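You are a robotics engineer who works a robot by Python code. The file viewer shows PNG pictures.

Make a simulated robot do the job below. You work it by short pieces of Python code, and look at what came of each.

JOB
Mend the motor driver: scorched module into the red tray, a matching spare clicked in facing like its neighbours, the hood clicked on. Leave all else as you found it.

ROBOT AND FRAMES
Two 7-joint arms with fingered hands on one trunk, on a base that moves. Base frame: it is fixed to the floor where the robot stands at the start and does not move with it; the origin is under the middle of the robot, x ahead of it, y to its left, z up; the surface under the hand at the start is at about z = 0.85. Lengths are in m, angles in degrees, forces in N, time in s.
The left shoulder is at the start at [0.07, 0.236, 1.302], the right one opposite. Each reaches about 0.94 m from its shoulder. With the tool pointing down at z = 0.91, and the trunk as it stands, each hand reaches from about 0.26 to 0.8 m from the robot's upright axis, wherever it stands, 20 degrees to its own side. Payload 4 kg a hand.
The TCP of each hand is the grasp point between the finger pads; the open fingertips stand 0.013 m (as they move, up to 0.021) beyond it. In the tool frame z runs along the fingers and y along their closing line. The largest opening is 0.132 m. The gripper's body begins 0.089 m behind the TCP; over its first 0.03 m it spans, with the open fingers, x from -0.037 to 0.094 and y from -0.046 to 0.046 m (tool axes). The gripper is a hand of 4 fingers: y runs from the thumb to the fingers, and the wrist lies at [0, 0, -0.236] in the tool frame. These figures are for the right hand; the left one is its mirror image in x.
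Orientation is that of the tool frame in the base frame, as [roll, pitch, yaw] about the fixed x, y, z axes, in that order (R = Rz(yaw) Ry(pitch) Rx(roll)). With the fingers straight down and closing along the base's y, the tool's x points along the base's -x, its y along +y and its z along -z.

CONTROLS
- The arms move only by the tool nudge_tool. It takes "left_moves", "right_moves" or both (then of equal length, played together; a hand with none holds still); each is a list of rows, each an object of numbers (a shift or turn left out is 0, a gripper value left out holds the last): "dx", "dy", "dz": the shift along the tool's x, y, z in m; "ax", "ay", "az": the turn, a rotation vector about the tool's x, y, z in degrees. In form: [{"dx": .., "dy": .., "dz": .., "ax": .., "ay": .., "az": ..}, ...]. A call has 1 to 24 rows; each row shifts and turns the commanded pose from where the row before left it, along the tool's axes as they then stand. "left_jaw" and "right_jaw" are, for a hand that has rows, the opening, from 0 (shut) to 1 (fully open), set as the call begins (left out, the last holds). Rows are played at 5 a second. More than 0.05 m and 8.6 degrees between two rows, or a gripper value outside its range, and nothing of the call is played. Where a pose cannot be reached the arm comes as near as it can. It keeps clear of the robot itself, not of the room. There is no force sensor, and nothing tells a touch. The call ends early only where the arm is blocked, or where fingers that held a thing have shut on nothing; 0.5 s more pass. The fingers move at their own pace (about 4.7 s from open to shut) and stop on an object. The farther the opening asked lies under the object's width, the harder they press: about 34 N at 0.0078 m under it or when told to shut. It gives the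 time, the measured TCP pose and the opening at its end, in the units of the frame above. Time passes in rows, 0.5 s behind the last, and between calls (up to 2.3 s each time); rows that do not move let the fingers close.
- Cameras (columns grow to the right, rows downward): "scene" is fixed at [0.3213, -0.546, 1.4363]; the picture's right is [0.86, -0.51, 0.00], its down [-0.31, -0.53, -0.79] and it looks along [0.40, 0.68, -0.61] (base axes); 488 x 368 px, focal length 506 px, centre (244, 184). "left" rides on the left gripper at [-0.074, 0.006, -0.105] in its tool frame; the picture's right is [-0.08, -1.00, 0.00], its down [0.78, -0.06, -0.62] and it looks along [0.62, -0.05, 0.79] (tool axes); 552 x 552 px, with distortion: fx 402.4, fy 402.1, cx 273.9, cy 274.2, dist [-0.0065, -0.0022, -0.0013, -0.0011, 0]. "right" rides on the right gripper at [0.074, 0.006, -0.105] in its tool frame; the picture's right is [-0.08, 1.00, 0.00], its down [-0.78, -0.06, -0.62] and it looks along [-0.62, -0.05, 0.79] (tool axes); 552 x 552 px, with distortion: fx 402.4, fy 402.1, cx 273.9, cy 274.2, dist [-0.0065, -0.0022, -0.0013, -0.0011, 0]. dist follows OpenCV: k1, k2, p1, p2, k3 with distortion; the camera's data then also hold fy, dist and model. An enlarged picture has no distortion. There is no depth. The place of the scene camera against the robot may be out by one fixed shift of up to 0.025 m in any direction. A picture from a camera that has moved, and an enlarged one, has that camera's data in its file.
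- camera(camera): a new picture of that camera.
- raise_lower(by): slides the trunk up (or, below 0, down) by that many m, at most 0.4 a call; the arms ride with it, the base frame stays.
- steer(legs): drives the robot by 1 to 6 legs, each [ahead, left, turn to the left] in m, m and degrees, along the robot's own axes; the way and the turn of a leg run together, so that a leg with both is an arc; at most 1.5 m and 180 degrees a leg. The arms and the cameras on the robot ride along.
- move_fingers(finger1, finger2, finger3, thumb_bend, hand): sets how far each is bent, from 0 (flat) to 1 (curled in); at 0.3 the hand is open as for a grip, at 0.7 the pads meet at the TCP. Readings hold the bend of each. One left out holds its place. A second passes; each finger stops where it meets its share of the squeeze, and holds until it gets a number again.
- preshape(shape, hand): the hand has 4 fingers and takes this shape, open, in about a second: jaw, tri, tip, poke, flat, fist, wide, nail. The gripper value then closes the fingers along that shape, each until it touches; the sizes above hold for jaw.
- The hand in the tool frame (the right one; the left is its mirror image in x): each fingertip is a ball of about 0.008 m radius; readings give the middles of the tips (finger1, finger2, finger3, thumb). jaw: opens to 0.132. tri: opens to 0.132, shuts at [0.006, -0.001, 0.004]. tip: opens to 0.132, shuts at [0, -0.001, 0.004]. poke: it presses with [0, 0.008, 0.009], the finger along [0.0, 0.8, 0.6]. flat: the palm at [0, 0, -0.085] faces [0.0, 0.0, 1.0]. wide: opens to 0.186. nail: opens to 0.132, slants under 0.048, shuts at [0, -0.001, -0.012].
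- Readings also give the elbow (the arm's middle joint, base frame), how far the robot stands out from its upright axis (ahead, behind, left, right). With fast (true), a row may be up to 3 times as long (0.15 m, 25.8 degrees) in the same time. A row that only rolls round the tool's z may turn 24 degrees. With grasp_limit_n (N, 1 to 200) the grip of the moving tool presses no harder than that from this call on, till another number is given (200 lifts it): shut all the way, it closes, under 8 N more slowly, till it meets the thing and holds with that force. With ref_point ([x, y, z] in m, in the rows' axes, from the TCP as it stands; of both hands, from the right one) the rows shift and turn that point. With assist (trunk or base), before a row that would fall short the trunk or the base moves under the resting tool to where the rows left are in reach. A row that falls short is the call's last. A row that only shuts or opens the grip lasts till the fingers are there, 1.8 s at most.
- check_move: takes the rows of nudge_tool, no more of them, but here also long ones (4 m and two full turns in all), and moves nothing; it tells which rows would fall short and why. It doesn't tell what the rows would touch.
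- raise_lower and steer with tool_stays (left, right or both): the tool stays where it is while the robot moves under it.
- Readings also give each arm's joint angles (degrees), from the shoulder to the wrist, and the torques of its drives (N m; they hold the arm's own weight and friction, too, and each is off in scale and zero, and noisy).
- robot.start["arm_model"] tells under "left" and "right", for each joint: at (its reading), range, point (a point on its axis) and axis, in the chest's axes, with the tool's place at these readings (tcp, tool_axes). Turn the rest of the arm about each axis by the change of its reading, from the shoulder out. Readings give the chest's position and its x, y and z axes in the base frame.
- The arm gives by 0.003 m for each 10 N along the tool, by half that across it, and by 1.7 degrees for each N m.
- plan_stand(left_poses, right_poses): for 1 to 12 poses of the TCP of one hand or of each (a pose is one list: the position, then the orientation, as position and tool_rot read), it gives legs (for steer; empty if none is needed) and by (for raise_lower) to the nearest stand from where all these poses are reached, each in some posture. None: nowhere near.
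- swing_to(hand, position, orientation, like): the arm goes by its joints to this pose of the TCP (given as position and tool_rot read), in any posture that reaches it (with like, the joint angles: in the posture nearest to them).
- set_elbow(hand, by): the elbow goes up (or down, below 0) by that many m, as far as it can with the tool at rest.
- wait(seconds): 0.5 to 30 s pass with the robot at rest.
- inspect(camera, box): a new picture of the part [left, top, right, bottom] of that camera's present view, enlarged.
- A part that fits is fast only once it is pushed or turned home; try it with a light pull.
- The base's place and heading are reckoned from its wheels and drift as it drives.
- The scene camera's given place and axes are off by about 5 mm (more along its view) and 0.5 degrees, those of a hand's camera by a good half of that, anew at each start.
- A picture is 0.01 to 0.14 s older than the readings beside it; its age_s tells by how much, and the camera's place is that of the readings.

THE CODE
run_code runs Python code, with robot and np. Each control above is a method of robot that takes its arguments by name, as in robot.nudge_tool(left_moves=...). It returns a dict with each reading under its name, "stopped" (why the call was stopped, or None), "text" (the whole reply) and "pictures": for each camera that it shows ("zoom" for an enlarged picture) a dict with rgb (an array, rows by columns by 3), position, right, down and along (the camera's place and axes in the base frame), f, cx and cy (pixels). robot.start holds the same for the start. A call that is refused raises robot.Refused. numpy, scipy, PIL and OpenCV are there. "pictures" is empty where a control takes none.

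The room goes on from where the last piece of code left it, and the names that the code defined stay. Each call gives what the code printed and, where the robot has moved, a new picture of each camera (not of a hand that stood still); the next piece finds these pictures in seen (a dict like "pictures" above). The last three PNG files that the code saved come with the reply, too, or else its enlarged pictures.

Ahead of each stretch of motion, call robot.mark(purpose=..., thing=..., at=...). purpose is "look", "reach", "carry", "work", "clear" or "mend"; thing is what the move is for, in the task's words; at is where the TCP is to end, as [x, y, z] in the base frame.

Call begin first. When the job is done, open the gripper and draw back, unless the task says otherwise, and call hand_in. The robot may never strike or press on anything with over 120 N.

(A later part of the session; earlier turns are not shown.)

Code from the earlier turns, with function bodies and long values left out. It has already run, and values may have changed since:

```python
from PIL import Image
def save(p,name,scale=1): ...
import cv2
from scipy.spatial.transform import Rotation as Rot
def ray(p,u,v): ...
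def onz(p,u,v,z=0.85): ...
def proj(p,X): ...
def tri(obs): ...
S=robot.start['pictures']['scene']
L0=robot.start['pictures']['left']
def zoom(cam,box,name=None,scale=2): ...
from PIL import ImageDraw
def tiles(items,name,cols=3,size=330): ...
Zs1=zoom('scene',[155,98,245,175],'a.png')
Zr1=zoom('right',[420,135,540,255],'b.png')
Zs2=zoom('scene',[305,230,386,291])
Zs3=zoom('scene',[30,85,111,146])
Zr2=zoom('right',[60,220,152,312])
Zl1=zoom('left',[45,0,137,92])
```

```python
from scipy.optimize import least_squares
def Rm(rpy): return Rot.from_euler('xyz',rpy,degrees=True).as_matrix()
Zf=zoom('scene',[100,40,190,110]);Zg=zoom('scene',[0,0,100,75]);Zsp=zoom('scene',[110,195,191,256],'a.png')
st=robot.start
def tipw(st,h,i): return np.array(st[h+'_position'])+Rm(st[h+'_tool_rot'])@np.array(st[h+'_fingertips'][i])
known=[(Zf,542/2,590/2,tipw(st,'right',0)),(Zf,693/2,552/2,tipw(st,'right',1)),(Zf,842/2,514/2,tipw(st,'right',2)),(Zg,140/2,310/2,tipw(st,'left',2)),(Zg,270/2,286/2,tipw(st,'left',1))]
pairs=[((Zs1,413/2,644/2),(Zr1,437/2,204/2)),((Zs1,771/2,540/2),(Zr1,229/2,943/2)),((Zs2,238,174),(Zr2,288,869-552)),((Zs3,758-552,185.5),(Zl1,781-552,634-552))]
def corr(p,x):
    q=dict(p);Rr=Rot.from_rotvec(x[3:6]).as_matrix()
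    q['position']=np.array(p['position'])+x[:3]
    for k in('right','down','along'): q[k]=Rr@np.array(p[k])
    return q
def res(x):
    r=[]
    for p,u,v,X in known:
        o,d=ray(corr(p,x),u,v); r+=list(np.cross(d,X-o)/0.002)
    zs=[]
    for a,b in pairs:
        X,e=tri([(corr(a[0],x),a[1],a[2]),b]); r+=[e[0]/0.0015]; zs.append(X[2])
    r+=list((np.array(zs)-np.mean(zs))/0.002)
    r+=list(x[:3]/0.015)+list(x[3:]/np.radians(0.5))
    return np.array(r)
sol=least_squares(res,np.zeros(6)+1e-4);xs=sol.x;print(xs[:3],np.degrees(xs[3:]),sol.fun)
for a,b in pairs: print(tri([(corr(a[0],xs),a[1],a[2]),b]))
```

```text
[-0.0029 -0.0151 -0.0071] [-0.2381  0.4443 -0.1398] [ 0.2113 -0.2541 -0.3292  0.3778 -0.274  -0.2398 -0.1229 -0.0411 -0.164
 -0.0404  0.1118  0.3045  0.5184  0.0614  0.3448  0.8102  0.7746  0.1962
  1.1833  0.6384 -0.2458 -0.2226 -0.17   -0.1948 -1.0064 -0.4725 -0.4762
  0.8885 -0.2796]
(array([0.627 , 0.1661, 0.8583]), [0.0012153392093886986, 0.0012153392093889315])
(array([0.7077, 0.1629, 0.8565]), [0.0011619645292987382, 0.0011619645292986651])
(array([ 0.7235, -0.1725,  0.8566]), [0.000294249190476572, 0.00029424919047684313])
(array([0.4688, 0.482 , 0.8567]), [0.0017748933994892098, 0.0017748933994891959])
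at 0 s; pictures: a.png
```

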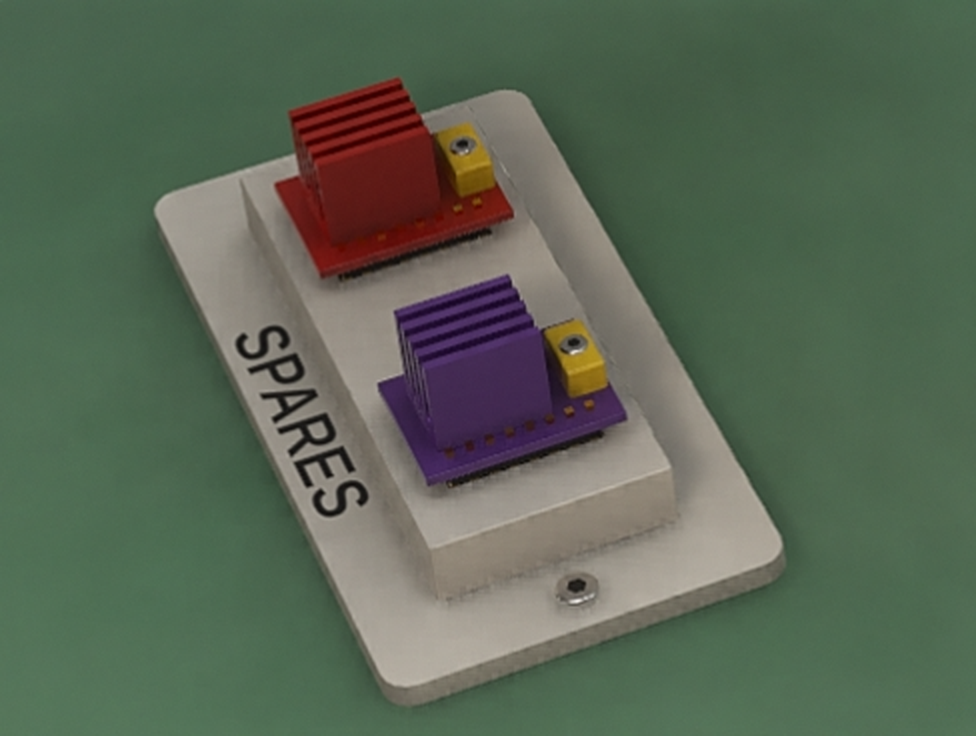

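```python
C=corr(Zs1,xs);Cs=corr(Zsp,xs)
def height(p,foot,u,v):
    o,d=ray(p,u,v); t=((foot[:2]-o[:2])@d[:2])/(d[:2]@d[:2]); return o+t*d
for n,(u,v) in dict(s1=(413,644),s2=(771,540),s3=(112,234)).items(): print(n,onz(C,u/2,v/2,0.8575))
f1=onz(C,392/2,624/2,0.856);f2=onz(C,755/2,519/2,0.856);f3=onz(C,122/2,262/2,0.856)
print(f1,f2,f3);t1=height(C,f1,374/2,451/2);t2=height(C,f2,751/2,345/2);t3=height(C,f3,103/2,94/2);print(t1,t2,t3)
zt=np.mean([t1[2],t2[2],t3[2]])
g1=onz(C,362/2,280/2,zt);g3=onz(C,295/2,196/2,zt);h1=height(C,g1,355/2,213/2);print(g1,g3,h1,onz(C,410/2,158/2,h1[2]))
print('spares')
b1=onz(Cs,438/2,600/2,0.855);b2=onz(Cs,678/2,517/2,0.855);bt=height(Cs,b1,432/2,547/2);print(b1,b2,bt)
zp=bt[2]+0.005
for n,(u,v) in dict(p1=(428,478),p2=(627,413),p3=(378,383),r1=(322,272),r2=(513,210),r3=(275,182),hs1=(438,447),hs2=(551,411),tr=(574,398)).items(): print(n,onz(Cs,u/2,v/2,zp))
hh=height(Cs,onz(Cs,438/2,447/2,zp),425/2,364/2);print(hh,height(Cs,onz(Cs,574/2,398/2,zp),571/2,371/2))
for n,(u,v) in dict(a=(425,364),b=(541,329),c=(395,311),d=(508,275)).items(): print(n,onz(Cs,u/2,v/2,hh[2]))
```

```text
s1 [0.6288 0.1675 0.8575]
s2 [0.7084 0.1625 0.8575]
s3 [0.6393 0.345  0.8575]
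[0.629  0.1778 0.856 ] [0.7103 0.1728 0.856 ] [0.6373 0.335  0.856 ]
[0.6284 0.178  0.8981] [0.7105 0.1727 0.8988] [0.6376 0.3349 0.899 ]
[0.6535 0.2362 0.8987] [0.6558 0.2741 0.8987] [0.6533 0.2363 0.9148] [0.6726 0.2504 0.9148]
spares
[0.4732 0.0141 0.855 ] [0.5068 0.0123 0.855 ] [0.4736 0.014  0.8647]
p1 [0.4766 0.0213 0.8697]
p2 [0.5041 0.0194 0.8697]
p3 [0.4777 0.0419 0.8697]
r1 [0.4793 0.0669 0.8697]
r2 [0.5068 0.0654 0.8697]
r3 [0.4805 0.088  0.8697]
hs1 [0.48   0.0261 0.8697]
hs2 [0.4956 0.0249 0.8697]
tr [0.4992 0.0257 0.8697]
[0.4801 0.0261 0.8846] [0.4993 0.0257 0.8746]
a [0.4801 0.0261 0.8846]
b [0.4958 0.0246 0.8846]
c [0.4805 0.0378 0.8846]
d [0.4962 0.0368 0.8846]
at 0 s; pictures: none, as the robot has not moved
```

```python
from scipy.spatial.transform import Slerp
from scipy.interpolate import PchipInterpolator
last=robot.start
def pose(h,r=None):
    r=r or last
    return np.array(r[h+'_position'],float),Rm(r[h+'_tool_rot'])
def down(yaw): return Rm([180,0,yaw])
def bez(P,n=400):
    # rounded polyline (Chaikin)
    P=[np.array(p,float) for p in P]
    for _ in range(5):
        if len(P)<3: break
        Q=[P[0]]
        for i in range(len(P)-1):
            a,b=P[i],P[i+1]
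            if i>0: Q.append(0.75*a+0.25*b)
            if i<len(P)-2: Q.append(0.25*a+0.75*b)
        Q.append(P[-1]);P=Q
    return np.array(P)
def path(h,pts,R1=None,step=0.04,astep=7.5,n=None,rv=None,rspan=(0,1),start=None):
    p0,Ra=start if start is not None else pose(h)
    P=bez([p0]+list(pts)); s=np.r_[0,np.cumsum(np.linalg.norm(np.diff(P,axis=0),axis=1))]; L=s[-1]
    if R1 is None: R1=Ra
    if rv is None: rv=np.zeros(3)
    rv=np.radians(rv)
    rest=Rot.from_matrix(R1@(Rot.from_rotvec(rv).as_matrix()@Ra).T).as_rotvec()
    def build(n):
        t=np.linspace(0,1,n+1); a=min(0.3,2.0/n) if n>2 else 0
        if a>0:
            v=1/(1-a); u=np.where(t<a,v*t*t/(2*a),np.where(t>1-a,1-v*(1-t)**2/(2*a),v*(t-a/2)))
        else: u=t
        out=[]
        for ui in u:
            p=np.array([np.interp(ui*L,s,P[:,k]) for k in range(3)]) if L>0 else p0
            w=np.clip((ui-rspan[0])/(rspan[1]-rspan[0]),0,1)
            out.append((p,Rot.from_rotvec(rest*w).as_matrix()@Rot.from_rotvec(rv*w).as_matrix()@Ra))
        return torows(out)
    if n: return build(n)
    for n in range(1,200):
        rows=build(n)
        if max(np.linalg.norm([r['dx'],r['dy'],r['dz']]) for r in rows)<=step and max(np.linalg.norm([r['ax'],r['ay'],r['az']]) for r in rows)<=astep: return rows
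def torows(ps):
    rows=[]
    for (pa,Ra),(pb,Rb) in zip(ps[:-1],ps[1:]):
        d=Ra.T@(pb-pa);a=np.degrees(Rot.from_matrix(Ra.T@Rb).as_rotvec())
        rows.append({k:round(float(v),6) for k,v in zip(('dx','dy','dz','ax','ay','az'),list(d)+list(a))})
    return rows
log=[]
def upd(r,hs=('left','right')):
    global last
    last=r;log.append(r)
    print('stopped:',r['stopped'],'clock',r.get('clock'),'base',r.get('robot x, y, heading'),'chest',r.get('chest position'))
    for h in hs:
        print(h,r[h+'_position'],r[h+'_tool_rot'],'open',r[h+'_opening'],'q',r[h+'_joint angles'],'tau',r[h+'_joint torques'],'elbow',r[h+'_elbow'])
    return r
def go(h,rows,jaw=None,**kw):
    a={h+'_moves':rows}
    if jaw is not None: a[h+'_jaw']=float(jaw)
    return upd(robot.nudge_tool(**a,**kw),(h,))
rows=path('right',[[0.54,-0.30,1.12]],down(105))
print(len(rows));r=robot.check_move(right_moves=rows);print(r['text'],r.keys())
print(robot.plan_stand(right_poses=[[0.674,0.2,0.89,180,0,176.6],[0.674,0.31,0.89,180,0,176.6]])['text'])
print(robot.plan_stand(right_poses=[[0.674,0.2,0.89,180,0,176.6]])['text'])
print(robot.plan_stand(left_poses=[[0.674,0.2,0.89,180,0,176.6],[0.674,0.31,0.89,180,0,-3.4],[0.488,0.03,0.88,180,0,176.6],[0.488,0.03,0.88,180,0,-3.4]])['text'])
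```

```text
13
every row is in reach
right fingertips at the last pose, as now bent (base frame): [[0.604, -0.26, 1.115], [0.61, -0.282, 1.115], [0.616, -0.304, 1.115], [0.466, -0.32, 1.116]] dict_keys(['stopped', 'text', 'every row is in reach', 'right fingertips at the last pose, as now bent (base frame)', 'pictures'])
legs: [[0.225, 0.225, 0.0]]
by: 0.0
legs: [[0.15, 0.15, 0.0]]
by: 0.0
legs: [[0.075, 0.0, 0.0]]
by: -0.1
at 0 s; pictures: scene
```

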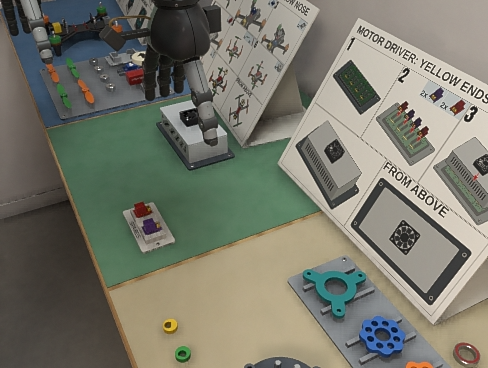

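```python
AM=robot.start['arm_model']
def fk(h,q,chest=None,full=False):
    m=AM[h];R=np.eye(3);t=np.zeros(3);pts=[]
    for i in range(7):
        a=np.array(m['axis'][i]);a=a/np.linalg.norm(a);p=np.array(m['point'][i])
        pts.append(R@p+t)
        Ri=Rot.from_rotvec(a*np.radians(q[i]-m['at'][i])).as_matrix()
        t=R@(p-Ri@p)+t;R=R@Ri
    P=R@np.array(m['tcp'])+t;T=R@np.array(m['tool_axes']).T
    cp,cR=chest if chest is not None else (np.array(last['chest position']),np.array(last['chest axes']).T)
    if full: return cp+cR@P,cR@T,[cp+cR@p for p in pts]
    return cp+cR@P,cR@T
def ik(h,p,R,q0,chest=None,margin=3,wc=0.0):
    rg=np.array(AM[h]['range']);lo=rg[:,0]+margin;hi=rg[:,1]-margin;q0=np.clip(q0,lo+1e-3,hi-1e-3)
    def f(q):
        P,T=fk(h,q,chest);return np.r_[(P-p)*1000,np.degrees(Rot.from_matrix(T@R.T).as_rotvec())*3,(q-q0)*0.005,wc*(q-rg.mean(1))/(hi-lo)]
    s=least_squares(f,q0,bounds=(lo,hi));return s.x,np.linalg.norm(s.fun[:3]),np.linalg.norm(s.fun[3:6])/3
print(fk('left',last['left_joint angles']))
q0=np.array(last['left_joint angles'])
for p,y in [([0.674,0.254,0.885],266.6),([0.674,0.2,0.89],176.6),([0.674,0.31,0.89],176.6),([0.674,0.2,0.89],356.6),([0.674,0.31,0.89],356.6),([0.488,0.03,0.88],176.6),([0.488,0.03,0.88],356.6),([0.52,0.3,0.88],266.6)]:
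    qq=q0.copy();qq[6]+=y-180
    q,e,a=ik('left',np.array(p),down(y),qq);print(p,y,q.round(0),round(e,2),round(a,2),fk('left',q,full=True)[2][3])
    print('   ',robot.plan_stand(left_poses=[p+[180,0,y]])['text'].replace('\n',' '))
```

```text
(array([0.4299, 0.3417, 1.0893]), array([[-1.    , -0.0002,  0.0051],
       [-0.0002,  1.    ,  0.0003],
       [-0.0051,  0.0003, -1.    ]]))
[0.674, 0.254, 0.885] 266.6 [-63. 144.  28.  94. -25.  11. -35.] 69.21 19.44 [0.3402 0.428  1.4082]
    legs: [[0.075, 0.0, 0.0]] by: 0.0
[0.674, 0.2, 0.89] 176.6 [ -63.  144.   31.   98.  -25.    8. -122.] 80.96 22.12 [0.3406 0.4266 1.4096]
    legs: [[0.075, 0.0, 0.0]] by: 0.0
[0.674, 0.31, 0.89] 176.6 [ -63.  144.   24.   90.  -26.   14. -128.] 55.32 16.68 [0.3397 0.4292 1.4072]
    legs: [[0.075, 0.0, 0.0]] by: 0.0
[0.674, 0.2, 0.89] 356.6 [-63. 144.  31.  98. -25.   8.  58.] 80.97 22.12 [0.3406 0.4266 1.4096]
    legs: [[0.075, 0.0, 0.0]] by: 0.0
[0.674, 0.31, 0.89] 356.6 [-63. 144.  25.  90. -26.  14.  52.] 55.33 16.68 [0.3397 0.4292 1.4072]
    legs: [[0.075, 0.0, 0.0]] by: 0.0
[0.488, 0.03, 0.88] 176.6 [ -63.  144.   38.  123.  -25.   -2. -107.] 97.92 24.76 [0.3413 0.4242 1.4122]
    legs: [] by: 0.1
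[0.488, 0.03, 0.88] 356.6 [-63. 144.  38. 123. -25.  -2.  73.] 97.92 24.76 [0.3413 0.4242 1.4122]
    legs: [] by: 0.1
[0.52, 0.3, 0.88] 266.6 [-63. 144.  25. 104. -36.  10. -32.] 9.5 3.5 [0.3398 0.429  1.4074]
    legs: [] by: 0.0
at 0 s; pictures: scene
```

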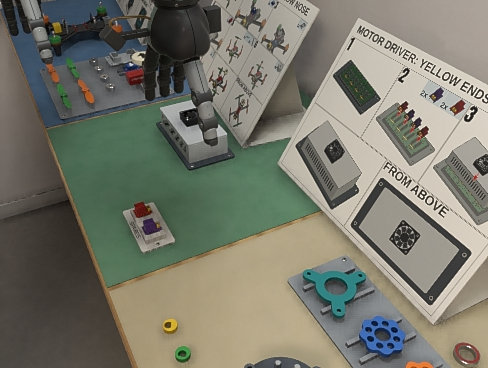

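```python
robot.mark(purpose='look',thing='red tray',at=[0.54,-0.30,1.12])
r=go('right',rows)
```

```text
stopped: None clock 3.7 base [-0.0021, 0.0022, 0.4] chest [0.0034, 0.0006, 1.2999]
right [0.5388, -0.3016, 1.1198] [-179.9, -0.3, 105.1] open 0.1318 q [131.4, 42.3, -128.4, 99.3, -77.2, 27.7, 124.9] tau [17.69, -3.56, 8.87, -3.45, -0.11, -0.02, -0.02] elbow [0.2862, -0.4509, 1.4695]
at 4 s; pictures: scene, right
```

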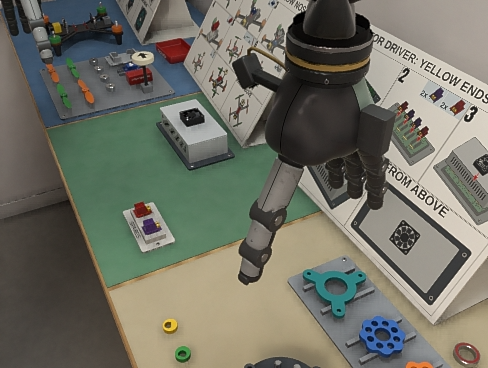

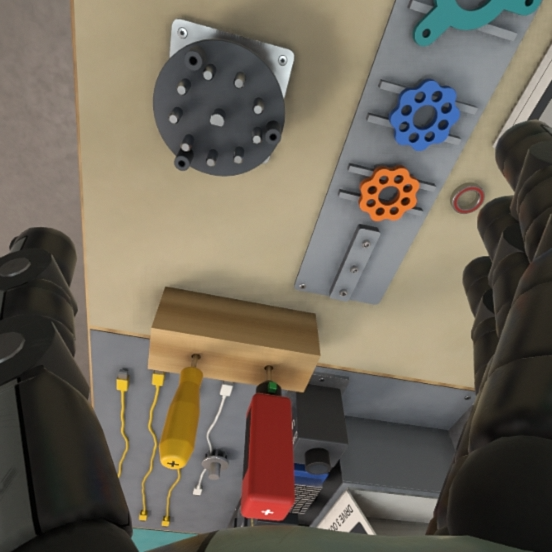

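```python
Zt=zoom('scene',[125,10,215,85],'a.png');Zs4=zoom('scene',[150,92,245,175],'b.png');Zt2=zoom('scene',[100,0,340,170],'c.png')
print(onz(corr(S,xs),173,52,0.86))
```

```text
[0.8127 0.6658 0.86  ]
at 4 s; pictures: a.png, b.png, c.png
```

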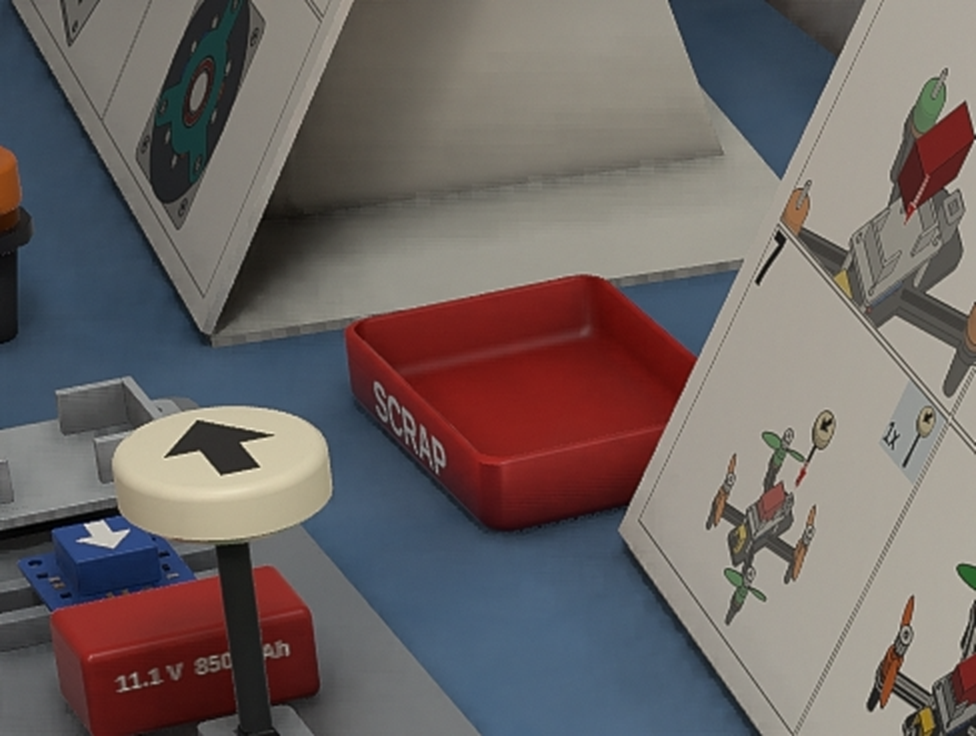

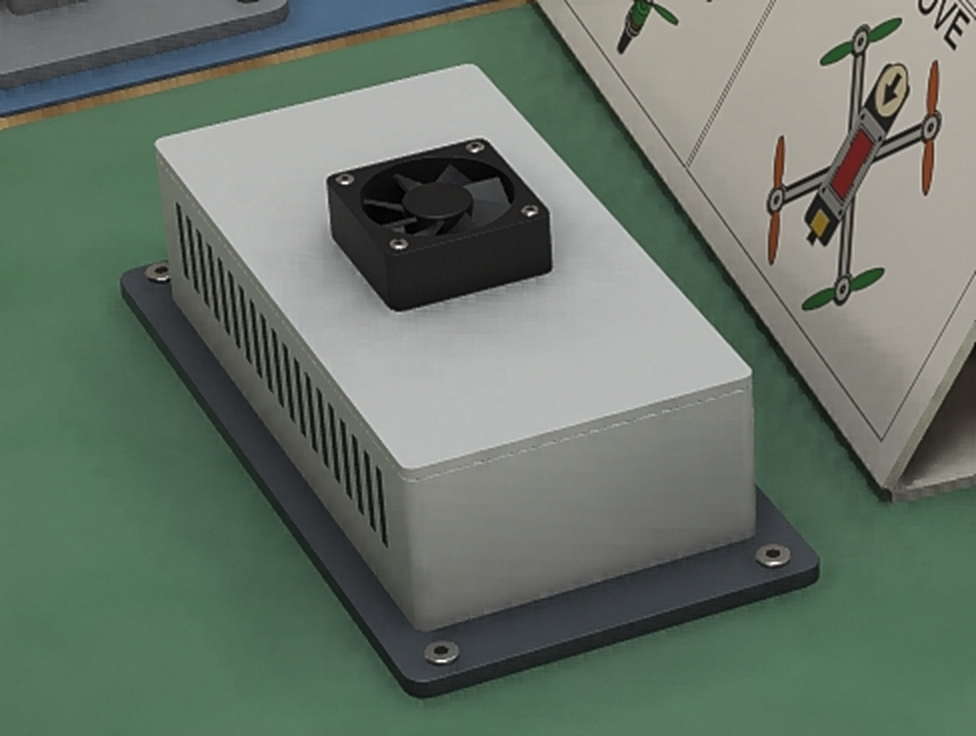

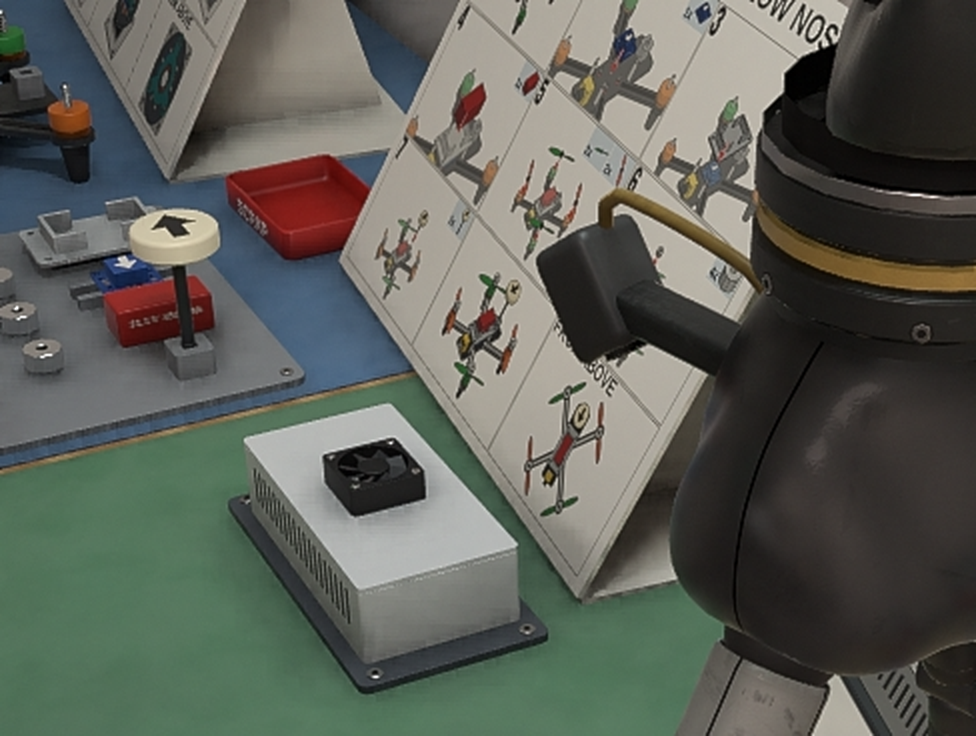

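```python
T=corr(Zt,xs);T2=corr(Zt2,xs);C4=corr(Zs4,xs)
z0=0.851
tf=onz(T,492/2,532/2,z0);tt=height(T,tf,485/2,465/2);print(tf,tt)
cs=[onz(T,u/2,v/2,tt[2]) for u,v in [(485,466),(340,323),(595,271)]];print(cs,(cs[0]+cs[2])/2)
c1=onz(T,620/2,538/2,z0);c2=onz(T,212/2,346/2,z0);c0=onz(C4,892/2,502/2,z0);print('cards',c0,c1,c2)
ang=np.radians(-3.35);ex=np.array([np.cos(ang),np.sin(ang),0]);ey=np.array([-np.sin(ang),np.cos(ang),0]);ez=np.array([0,0,1.])
def onplane(p,u,v,P,n):
    o,d=ray(p,u,v);return o+d*((P-o)@n)/(d@n)
cy=(c1-c0)/np.linalg.norm(c1-c0);print('card dir',cy)
print('edge1',onplane(T,882/2,0,c1,cy),'edge2',onplane(T,352/2,0,c2,cy),'top',onplane(corr(S,xs),319,9,c0,cy))
print('cardbase2',onz(T,742/2,270/2,z0))
m=onz(T2,190/2,368/2,0.856);print('mast',m,height(T2,m,175/2,228/2))
print('base',[onz(L0,u,v,0.25) for u,v in [(318,120),(292,140),(287,222),(492,175),(478,140)]])
```

```text
[0.7823 0.6167 0.851 ] [0.7823 0.6167 0.8703]
[array([0.782 , 0.6161, 0.8703]), array([0.786 , 0.7258, 0.8703]), array([0.8638, 0.7228, 0.8703])] [0.8229 0.6695 0.8703]
cards [0.7465 0.1749 0.851 ] [0.8104 0.5954 0.851 ] [0.7637 0.7738 0.851 ]
card dir [0.1503 0.9886 0.    ]
edge1 [0.8905 0.5832 0.9854] edge2 [0.8154 0.7659 0.9446] top [0.8931 0.1526 1.1148]
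cardbase2 [0.9206 0.745  0.851 ]
mast [0.6696 0.5011 0.856 ] [0.6718 0.5004 0.9435]
base [array([0.2298, 0.2268, 0.25  ]), array([0.1792, 0.2814, 0.25  ]), array([-0.0437,  0.2717,  0.25  ]), array([ 0.1308, -0.2268,  0.25  ]), array([ 0.2138, -0.1575,  0.25  ])]
at 4 s; pictures: none, as the robot has not moved
```

```python
def chestat(bx,by,hd,dz): return (np.array([bx+0.005,by,1.30+dz]),Rot.from_euler('z',hd,degrees=True).as_matrix())
def tilt(R,deg,az): # fingers lean toward azimuth az
    a=np.radians(az);return Rot.from_rotvec(-np.radians(deg)*np.array([-np.sin(a),np.cos(a),0])).as_matrix()@R
print(fk('left',np.array([108,5,-102,77,-83,20,0.]),full=True)[2][3],fk('left',np.array([108,5,-102,77,-83,20,0.])))
def best(h,p,R,ch,q7):
    for m in (15,10,6,3):
        q,e,a=ik(h,np.array(p),R,np.array([90,20,-110,80,-60,20,q7]),chest=ch,margin=m,wc=0.0)
        if e<0.3 and a<0.2: return m,q.round(0)
    return -1,q.round(0)
tg=[([0.674,0.2,0.88],down(266)),([0.674,0.254,0.98],down(266)),([0.488,0.03,0.88],down(266)),([0.488,0.03,0.96],down(266)),([0.52,0.3,0.88],down(266)),([0.52,0.3,0.97],down(266)),([0.815,0.67,0.875],tilt(down(300),25,20)),([0.76,0.6,0.99],tilt(down(300),25,20))]
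for b in [(0,0,0,0),(0.1,0.0,0,0),(0.1,0.1,0,0),(0.1,0.1,0,-0.08),(0.1,0.15,-10,0),(0.1,0.2,-20,0)]:
    print(b)
    for p,R in tg: print('   ',p,*best('left',p,R,chestat(*b),0))
def rpy(R): return list(Rot.from_matrix(R).as_euler('xyz',degrees=True))
print(robot.plan_stand(left_poses=[list(p)+rpy(R) for p,R in tg])['text'])
print(robot.plan_stand(right_poses=[list(p)+rpy(R) for p,R in tg])['text'])
```

```text
[0.4024 0.2337 1.4019] (array([ 0.5558, -0.0136,  1.0748]), array([[ 0.3175, -0.9483,  0.002 ],
       [-0.9482, -0.3174, -0.0159],
       [ 0.0158,  0.0031, -0.9999]]))
(0, 0, 0, 0)
    [0.674, 0.2, 0.88] 15 [  94.   12. -132.   52.  -58.   27.  -47.]
    [0.674, 0.254, 0.98] 15 [ 105.   19. -132.   59.  -64.   31.  -52.]
    [0.488, 0.03, 0.88] 15 [  95.   11. -118.   95.  -63.    3.  -11.]
    [0.488, 0.03, 0.96] 15 [ 103.   13. -112.  100.  -69.    9.   -8.]
    [0.52, 0.3, 0.88] 15 [ 101.   45. -127.   98.  -60.    4.  -42.]
    [0.52, 0.3, 0.97] 15 [ 111.   47. -124.  103.  -69.   10.  -41.]
    [0.815, 0.67, 0.875] -1 [  74.   32. -144.   10.  -12.   27.  -27.]
    [0.76, 0.6, 0.99] 10 [  89.   30. -137.   13.  -44.   37.  -50.]
(0.1, 0.0, 0, 0)
    [0.674, 0.2, 0.88] 15 [  99.   27. -126.   86.  -59.   10.  -35.]
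    [0.674, 0.254, 0.98] 15 [ 109.   36. -123.   91.  -68.   15.  -41.]
    [0.488, 0.03, 0.88] 15 [  94.   13. -115.  114.  -66.   -6.    5.]
    [0.488, 0.03, 0.96] 15 [ 104.   15. -110.  120.  -69.    4.    9.]
    [0.52, 0.3, 0.88] 15 [  99.   57. -124.  118.  -64.   -7.  -36.]
    [0.52, 0.3, 0.97] 15 [ 118.   57. -130.  125.  -69.    4.  -31.]
    [0.815, 0.67, 0.875] -1 [  74.   35. -144.    9.  -18.   40.  -34.]
    [0.76, 0.6, 0.99] 15 [ 109.   60. -130.   67.  -50.    6.  -49.]
(0.1, 0.1, 0, 0)
    [0.674, 0.2, 0.88] 15 [  97.   15. -123.   81.  -60.   11.  -27.]
    [0.674, 0.254, 0.98] 15 [ 107.   24. -119.   89.  -68.   16.  -30.]
    [0.488, 0.03, 0.88] 15 [  93.   -3. -113.  100.  -67.   -1.    8.]
    [0.488, 0.03, 0.96] 15 [ 103.   -1. -108.  106.  -69.    8.   13.]
    [0.52, 0.3, 0.88] 15 [  98.   41. -122.  119.  -63.   -7.  -19.]
    [0.52, 0.3, 0.97] 15 [ 110.   43. -120.  126.  -69.    4.  -14.]
    [0.815, 0.67, 0.875] 15 [  89.   44. -132.   46.  -35.   13.  -41.]
    [0.76, 0.6, 0.99] 15 [ 108.   58. -125.   81.  -55.   -5.  -37.]
(0.1, 0.1, 0, -0.08)
    [0.674, 0.2, 0.88] 15 [ 104.   17. -119.   86.  -66.   16.  -26.]
    [0.674, 0.254, 0.98] 15 [ 118.   23. -123.   91.  -69.   26.  -29.]
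    [0.488, 0.03, 0.88] 15 [ 103.   -1. -108.  106.  -69.    8.   13.]
    [0.488, 0.03, 0.96] 15 [ 114.    0. -104.  109.  -69.   18.   15.]
    [0.52, 0.3, 0.88] 15 [ 108.   43. -119.  125.  -69.    2.  -15.]
    [0.52, 0.3, 0.97] 15 [ 126.   42. -122.  128.  -69.   16.  -12.]
    [0.815, 0.67, 0.875] 15 [ 100.   47. -132.   54.  -43.   12.  -43.]
    [0.76, 0.6, 0.99] 15 [ 116.   58. -121.   81.  -65.   -2.  -38.]
(0.1, 0.15, -10, 0)
    [0.674, 0.2, 0.88] 15 [  97.   23. -121.   88.  -61.    7.  -19.]
    [0.674, 0.254, 0.98] 15 [ 108.   33. -120.   98.  -69.   13.  -21.]
    [0.488, 0.03, 0.88] 15 [  92.    1. -112.  100.  -67.   -2.   15.]
    [0.488, 0.03, 0.96] 15 [ 103.    2. -109.  106.  -69.    8.   20.]
    [0.52, 0.3, 0.88] 15 [  97.   46. -122.  125.  -65.  -11.   -9.]
    [0.52, 0.3, 0.97] 10 [ 107.   50. -115.  132.  -74.    1.   -4.]
    [0.815, 0.67, 0.875] 15 [  95.   62. -131.   66.  -38.    0.  -39.]
    [0.76, 0.6, 0.99] 15 [ 105.   75. -114.   93.  -64.  -15.  -34.]
(0.1, 0.2, -20, 0)
    [0.674, 0.2, 0.88] 15 [  96.   31. -121.   94.  -63.    4.  -12.]
    [0.674, 0.254, 0.98] 15 [ 111.   41. -122.  104.  -69.   11.  -13.]
    [0.488, 0.03, 0.88] 15 [  92.    5. -112.  100.  -68.   -2.   21.]
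    [0.488, 0.03, 0.96] 15 [ 103.    6. -109.  106.  -69.    8.   26.]
    [0.52, 0.3, 0.88] 10 [  96.   51. -122.  130.  -66.  -14.    1.]
    [0.52, 0.3, 0.97] 6 [ 106.   55. -114.  138.  -76.   -1.    7.]
    [0.815, 0.67, 0.875] 15 [  93.   79. -121.   79.  -43.  -10.  -40.]
    [0.76, 0.6, 0.99] 10 [  99.   89. -103.  103.  -71.  -21.  -29.]
legs: [[0.15, 0.15, 0.0]]
by: -0.1
legs: [[0.225, 0.675, 0.0]]
by: 0.0
at 4 s; pictures: scene
```

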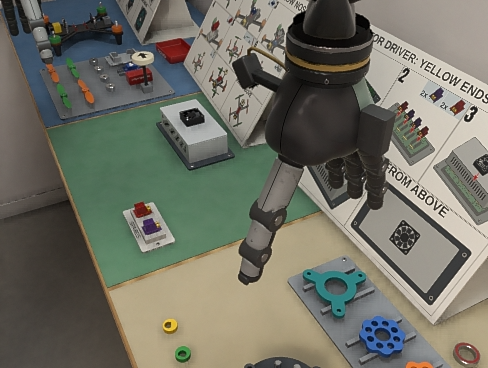

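```python
ch=chestat(0.1,0.1,0,0)
m,q1=best('left',[0.66,0.29,1.02],down(266.65),ch,-30);print(m,q1)
q0=np.array(last['left_joint angles'])
for t in np.linspace(0,1,11):
    P,Tm,pts=fk('left',q0+(q1-q0)*t,ch,True);print(round(t,1),P,Tm[:,2],pts[3])
```

```text
15 [ 114.   30. -122.   96.  -69.   19.  -30.]
0.0 [0.5317 0.4409 1.0894] [ 0.0061  0.0011 -1.    ] [0.2988 0.5878 1.5021]
0.1 [0.5279 0.5017 1.0932] [ 0.081  -0.0923 -0.9925] [0.2376 0.6293 1.4732]
0.2 [0.5202 0.5281 1.0733] [ 0.1386 -0.2194 -0.9658] [0.1969 0.6594 1.4223]
0.3 [0.5214 0.5172 1.04  ] [ 0.1693 -0.3625 -0.9165] [0.1838 0.6769 1.3608]
0.4 [0.5341 0.4739 1.0074] [ 0.1594 -0.4974 -0.8528] [0.2002 0.6811 1.3016]
0.5 [0.5526 0.4096 0.9853] [ 0.1031 -0.5966 -0.7959] [0.2419 0.6722 1.2575]
0.6 [0.569  0.3399 0.9755] [ 0.0119 -0.6349 -0.7725] [0.2997 0.6512 1.2377]
0.7 [0.5807 0.2819 0.9733] [-0.0822 -0.5939 -0.8003] [0.3619 0.6199 1.2466]
0.8 [0.593  0.2499 0.9751] [-0.1363 -0.4667 -0.8739] [0.4163 0.5802 1.2833]
0.9 [0.6161 0.2526 0.9848] [-0.1143 -0.2602 -0.9588] [0.4526 0.5342 1.3423]
1.0 [0.6561 0.2909 1.017 ] [-0.0073  0.0045 -1.    ] [0.4637 0.484  1.4145]
at 4 s; pictures: none, as the robot has not moved
```

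```python
robot.mark(purpose='reach',thing='hood',at=[0.674,0.254,0.888])
r=upd(robot.steer(legs=[[0.1,0.1,0]]))
if r['stopped'] is None:
    try:
        r=upd(robot.swing_to(hand='left',position=[0.665,0.285,1.03],orientation=[180,0,-93.35],like=[114,32,-122,96,-70,19,-30]))
    except robot.Refused as e: print('refused',e)
```

```text
stopped: None clock 5.6 base [0.1011, 0.1022, -0.0] chest [0.1047, 0.1002, 1.3005]
left [0.532, 0.4434, 1.0869] [-179.9, -0.1, -179.9] open 0.1319 q [-25.8, 130.7, 24.2, 123.8, -61.9, 24.9, -122.0] tau [13.13, 8.85, 6.32, -3.06, 0.01, -0.18, 0.26] elbow [0.2957, 0.5885, 1.5031]
right [0.6363, -0.1996, 1.1196] [179.9, 0.1, 105.2] open 0.1318 q [131.5, 42.7, -128.3, 99.9, -77.1, 27.2, 125.2] tau [17.7, -3.95, 8.56, -3.63, -0.15, -0.11, -0.13] elbow [0.388, -0.3535, 1.467]
stopped: None clock 12.0 base [0.1009, 0.1021, -0.1] chest [0.1034, 0.0977, 1.3012]
left [0.6647, 0.2848, 1.0302] [179.7, -0.1, -93.5] open 0.1319 q [113.5, 29.7, -118.5, 94.3, -72.2, 19.1, -31.0] tau [21.71, -0.81, 7.66, -2.21, 0.06, -0.15, 0.26] elbow [0.4636, 0.4805, 1.4145]
right [0.637, -0.2017, 1.1182] [179.8, 0.0, 105.2] open 0.1318 q [131.6, 42.7, -128.3, 100.0, -77.1, 27.2, 125.2] tau [16.83, -4.09, 8.89, -3.68, -0.04, -0.01, -0.11] elbow [0.3842, -0.3499, 1.4656]
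at 12 s; pictures: scene, right, left
```

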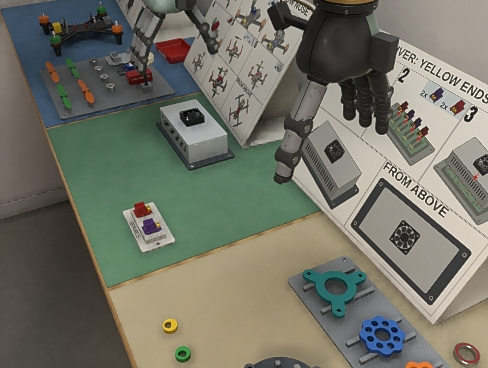

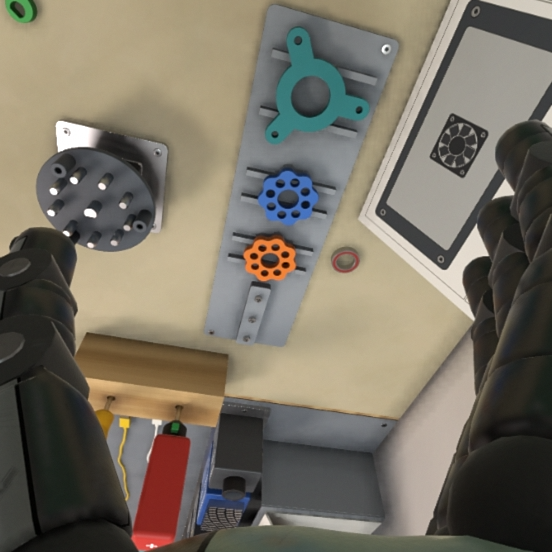

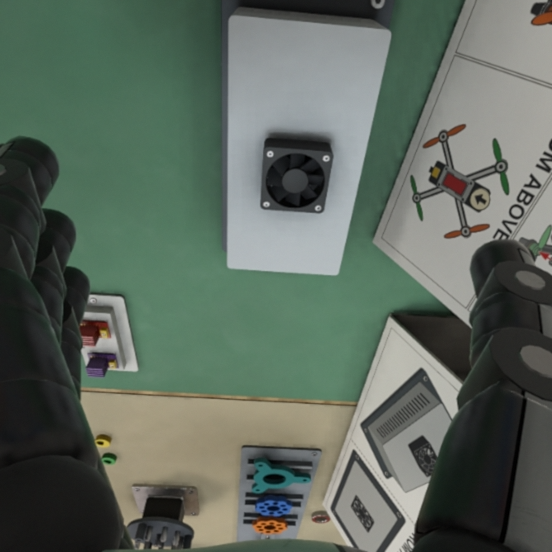

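```python
L1=seen['left'];P1=dict(last)
Za=zoom('left',[250,130,342,222],'a.png');Zb=zoom('left',[160,0,450,290],'b.png');save(L1,'c.png',2)
for i in range(4): print(proj(L1,tipw(last,'left',i)))
print([onz(L1,u,v,0.8987) for u,v in [(228,12),(392,29),(339,276),(227,268)]])
p,R=pose('left');print(R.T@(L1['position']-p),R.T@L1['right'],R.T@L1['down'],R.T@L1['along'])
print(R.T@(Za['position']-p),R.T@Za['right'],R.T@Za['down'],R.T@Za['along'])
p,R=pose('left',robot.start);print(R.T@(L0['position']-p),R.T@L0['right'],R.T@L0['down'],R.T@L0['along'])
```

```text
[ 18.323  157.3724]
[ 36.6435 230.9087]
[ 57.9802 285.7147]
[499.074  261.1749]
[array([0.6413, 0.3373, 0.8987]), array([0.7235, 0.3317, 0.8987]), array([0.7153, 0.1728, 0.8987]), array([0.6321, 0.1786, 0.8987])]
[-0.0732  0.0052 -0.1041] [-0.0785 -0.9969 -0.0008] [ 0.7852 -0.0614 -0.6162] [ 0.6142 -0.049   0.7875]
[-0.0732  0.0052 -0.1041] [-0.0785 -0.9969 -0.0008] [ 0.7852 -0.0614 -0.6162] [ 0.6142 -0.049   0.7875]
[-0.0776  0.0073 -0.1051] [-0.0769 -0.9971  0.0002] [ 0.7852 -0.0606 -0.6162] [ 0.6144 -0.0472  0.7876]
at 12 s; pictures: a.png, b.png, c.png
```

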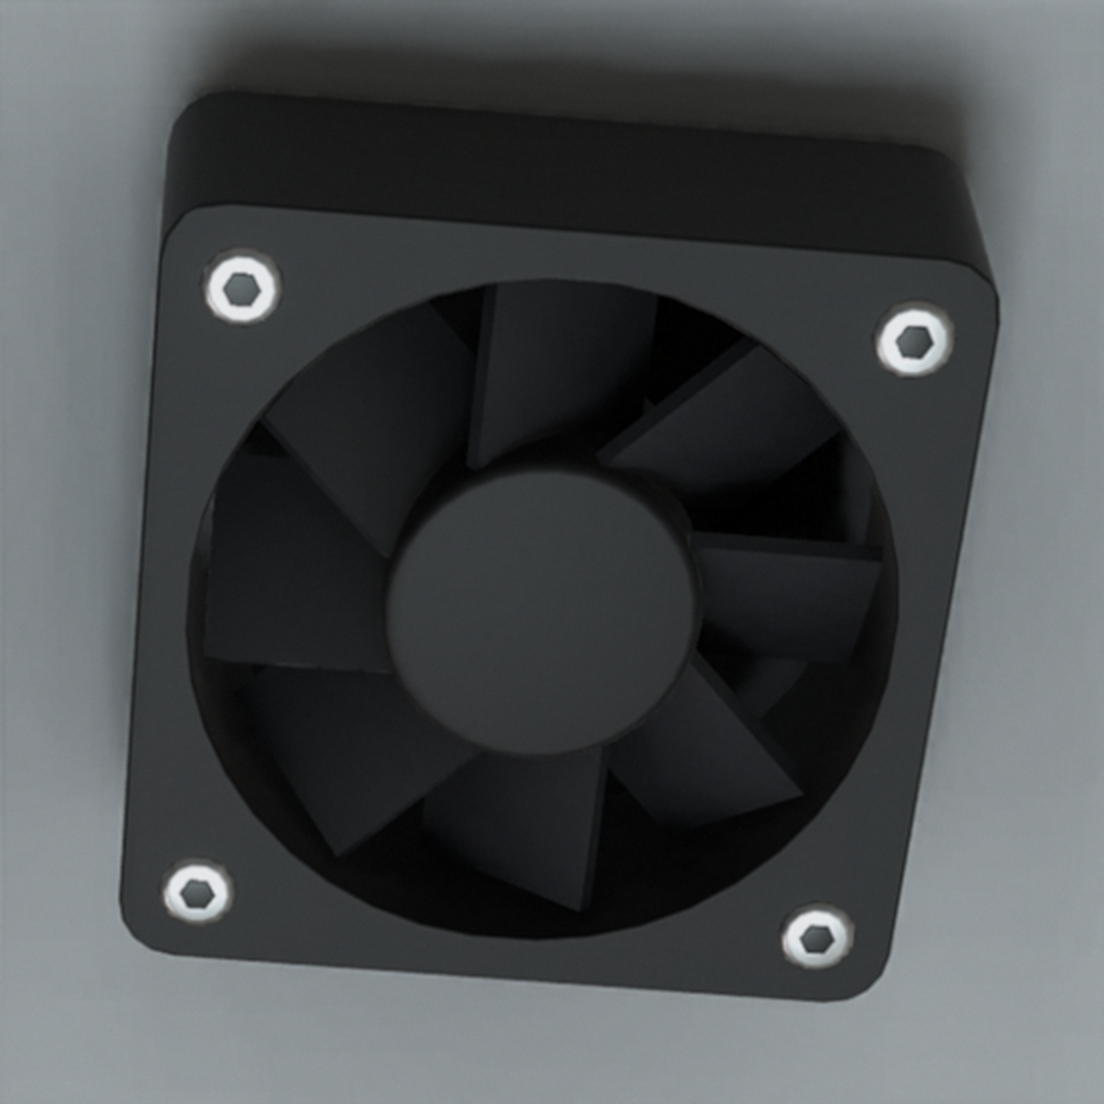

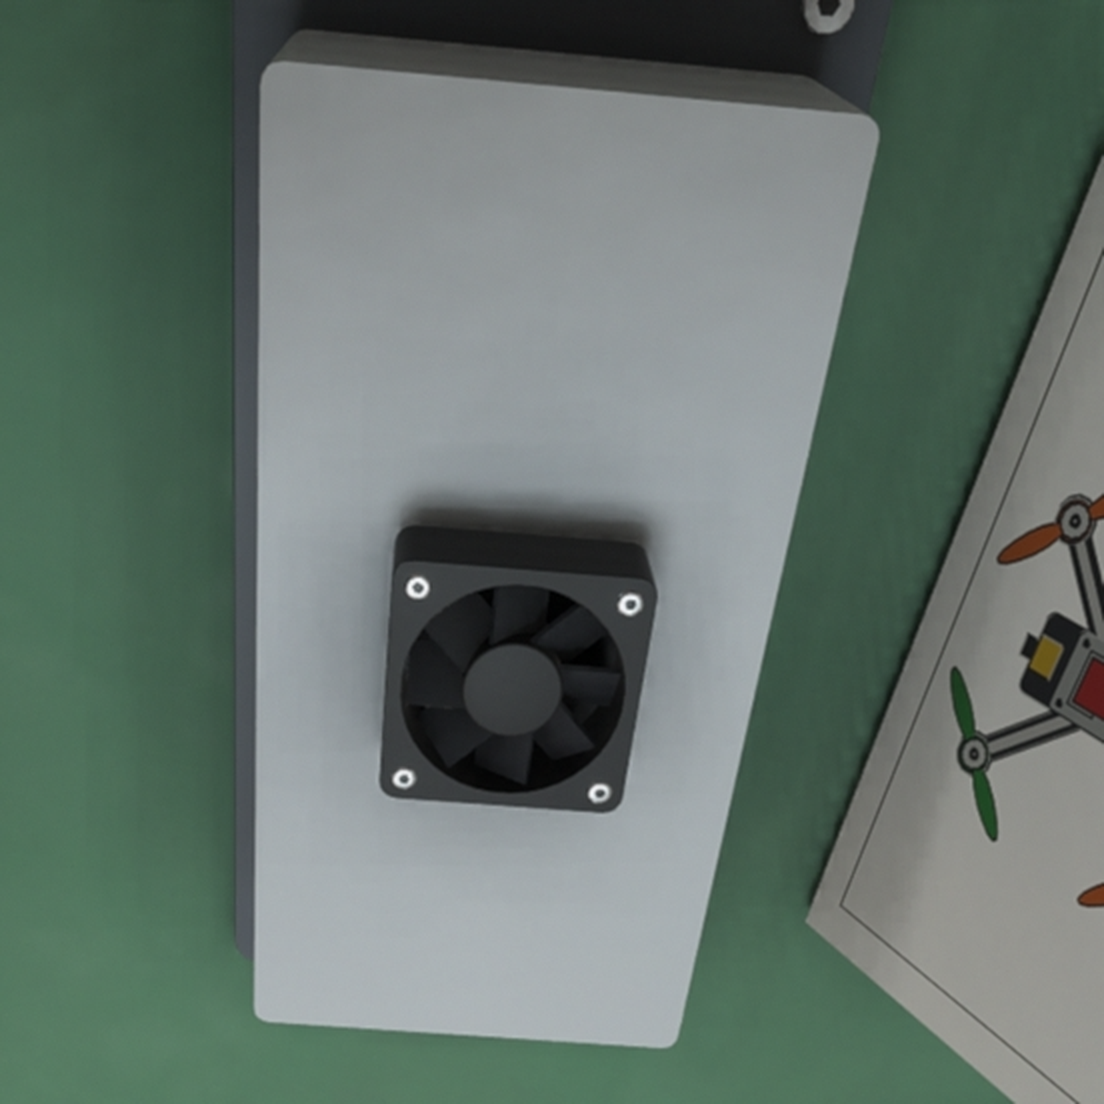

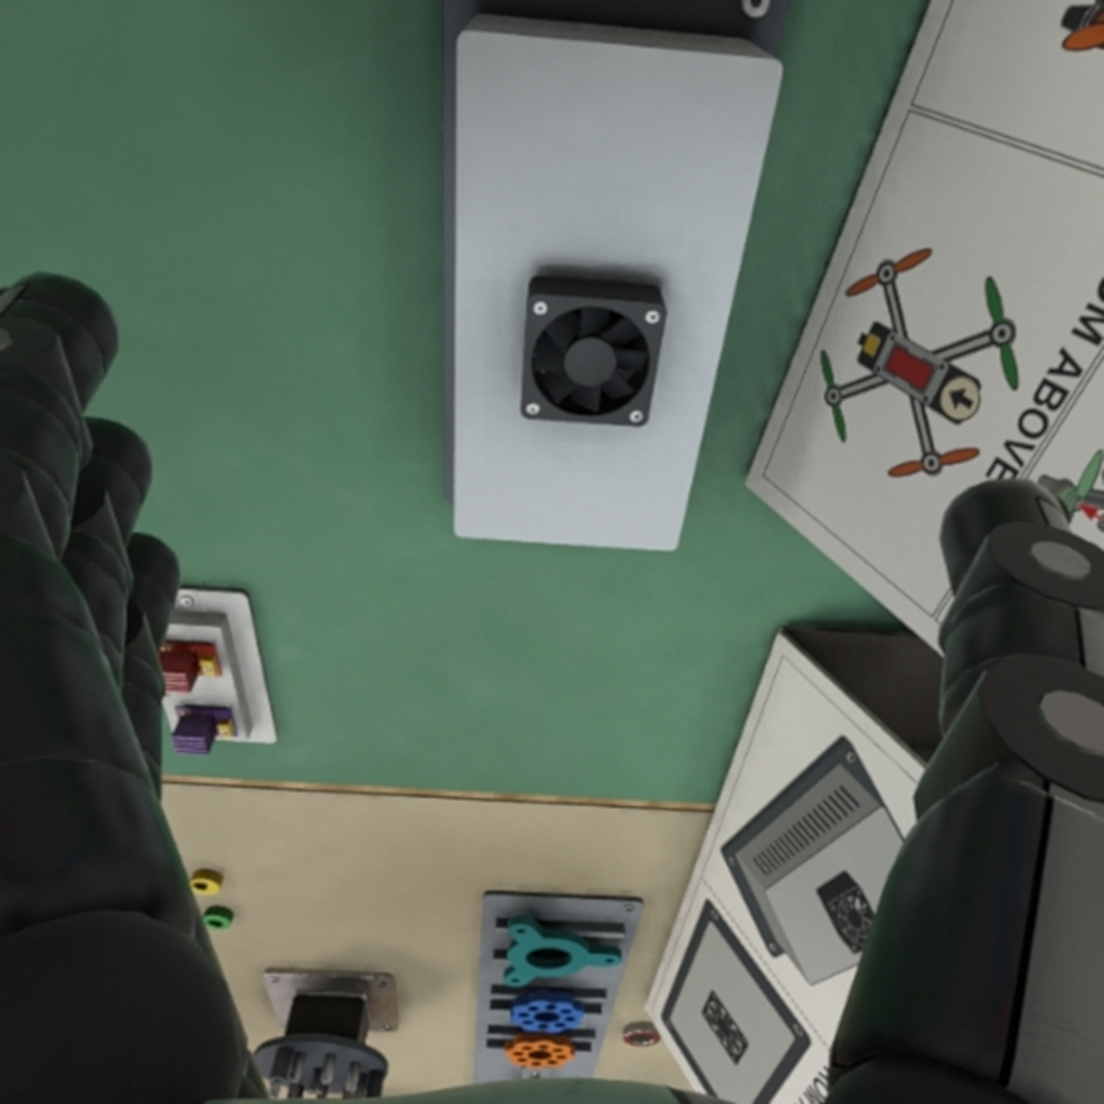

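```python
cmd=[np.array([0.665,0.285,1.03]),down(-93.35)]
MOUNT=np.array([-0.074,0.006,-0.105])
_p,_R=pose('left');RC=_R.T@np.array([L1['right'],L1['down'],L1['along']]).T
def apply(c,rows):
    p,R=c
    for r in rows:
        p=p+R@np.array([r.get(k,0) for k in('dx','dy','dz')]);R=R@Rot.from_rotvec(np.radians([r.get(k,0) for k in('ax','ay','az')])).as_matrix()
    return [p,R]
def play(rows,jaw=None,**kw):
    global cmd
    r=go('left',rows,jaw,**kw)
    if r['stopped'] is None: cmd=apply(cmd,rows)
    else: print('!!',r['text']); cmd=list(pose('left'))
    s='   cmd %s %s'%(cmd[0],np.round(rpy(cmd[1]),2))
    if 'left' in r['pictures']:
        c=r['pictures']['left'];s+=' tcp by cam %s'%(c['position']-cmd[1]@MOUNT)
    print(s);return r
def plan(pts,R1=None,**kw): return path('left',pts,R1,start=cmd,**kw)
def hold(n): return [{'dz':0.0} for _ in range(n)]
HOOD=np.array([0.677,0.2555,0.888])
rows=plan([HOOD+[0,0,0.07],HOOD],step=0.025);print(len(rows),robot.check_move(left_moves=rows)['text'])
robot.mark(purpose='reach',thing='hood',at=list(HOOD))
r=play(rows,jaw=0.8)
print(r['left_fingertips'])
```

```text
8 every row is in reach
left fingertips at the last pose, as now bent (base frame): [[0.605, 0.283, 0.883], [0.603, 0.26, 0.883], [0.602, 0.237, 0.883], [0.753, 0.251, 0.884]]
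stopped: None clock 14.0 base [0.1009, 0.1021, -0.1] chest [0.1029, 0.0988, 1.3007]
left [0.6763, 0.2547, 0.8856] [179.7, -0.1, -93.5] open 0.1045 q [98.1, 22.0, -122.7, 84.2, -61.2, 10.4, -30.9] tau [22.78, -0.1, 7.02, -1.15, 0.2, -0.18, 0.24] elbow [0.5009, 0.4426, 1.3304]
   cmd [0.677  0.2555 0.888 ] [-180.      0.    -93.35]
[[-0.023, 0.061, 0.0067], [0.0001, 0.0623, 0.0055], [0.0227, 0.0608, 0.0064], [-0.0004, -0.0619, 0.0039]]
at 14 s; pictures: scene, left
```

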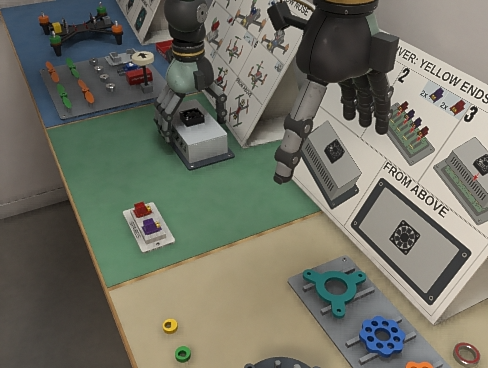

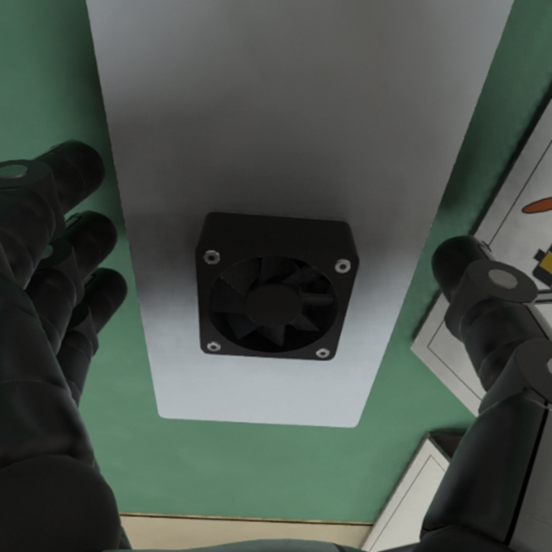

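```python
L2=seen['left']
def tcpcam(c):
    Rc=np.array([c['right'],c['down'],c['along']]).T;U,_,Vt=np.linalg.svd(Rc@RC.T);R=U@Vt
    return c['position']-R@MOUNT,R
def show(c):
    p,R=tcpcam(c);print('tcp by cam',p,np.round(rpy(R),2),'minus cmd',p-cmd[0])
show(L2)
def blob(p,u,v,rad):
    g=np.asarray(p['rgb']).astype(float).mean(2)
    for _ in range(3):
        y,x=np.mgrid[0:g.shape[0],0:g.shape[1]];m=(x-u)**2+(y-v)**2<rad*rad
        th=(np.percentile(g[m],90)+np.percentile(g[m],20))/2
        b=((g>th)&m).astype(np.uint8);cs,_=cv2.findContours(b,cv2.RETR_EXTERNAL,cv2.CHAIN_APPROX_NONE)
        c=cv2.convexHull(max(cs,key=len));M=cv2.moments(c);u,v=M['m10']/M['m00'],M['m01']/M['m00']
    return u+0.5,v+0.5
def conv(p,u,v,z):
    o,d=ray(p,u,v);return proj(z,np.array(z['position'])+d)
Zc=zoom('left',[180,210,370,400],'a.png')
fanA=[blob(Za,u/2,v/2,28) for u,v in [(242,289),(914,342),(817,939),(197,893)]]
fanC=[blob(Zc,*conv(L2,u,v,Zc),32) for u,v in [(212,257),(343,266),(323,353),(213,347)]]
print(fanA,fanC)
FX=[]
for a,c in zip(fanA,fanC):
    X,e=tri([(Za,*a),(Zc,*c)]);FX.append(X);print(X,e)
FX=np.array(FX);print(FX.mean(0),[np.linalg.norm(FX[i]-FX[(i+1)%4]) for i in range(4)])
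p,R=tcpcam(L2)
im=Image.fromarray(L2['rgb']).resize((1104,1104),Image.LANCZOS);d=ImageDraw.Draw(im)
def ball(dr,pic,X,rad,sc=2,col=(255,0,0)):
    v=X-pic['position'];D=np.linalg.norm(v);v/=D;a=np.cross(v,[0.3,0.5,0.8]);a/=np.linalg.norm(a);b=np.cross(v,a)
    s=rad/D;pts=[tuple(proj(pic,pic['position']+v*np.sqrt(1-s*s)+s*(a*np.cos(t)+b*np.sin(t)))*sc) for t in np.linspace(0,2*np.pi,50)]
    dr.line(pts,fill=col,width=1)
for t in last['left_fingertips']: ball(d,L2,p+R@np.array(t),0.008)
im.save('b.png')
```

```text
tcp by cam [0.6786 0.2543 0.8881] [179.63  -0.18 -93.56] minus cmd [ 0.0016 -0.0012  0.0001]
[(120.76271693596648, 144.7329942150409), (456.6303138657131, 171.04231227651965), (408.0029069767442, 469.11845930232556), (98.39627391742195, 446.5528700906344)] [(93.05579815623483, 136.5359049005337), (472.7466539196941, 162.2414913957935), (420.45273531777957, 454.55108608205956), (97.82418191902384, 396.9830837493067)]
[0.6631 0.2711 0.913 ] [0.00017660368852723471, 0.00017660368852727827]
[0.695  0.2698 0.9142] [0.0003123930724980897, 0.00031239307249796336]
[0.6921 0.2431 0.9237] [0.000470198552245087, 0.00047019855224508534]
[0.6612 0.2399 0.9143] [0.0002084935374619745, 0.00020849353746190644]
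[0.6778 0.256  0.9163] [np.float64(0.03197442877448099), np.float64(0.028398554679558843), np.float64(0.032390417904635156), np.float64(0.03129164731158563)]
at 14 s; pictures: a.png, b.png
```

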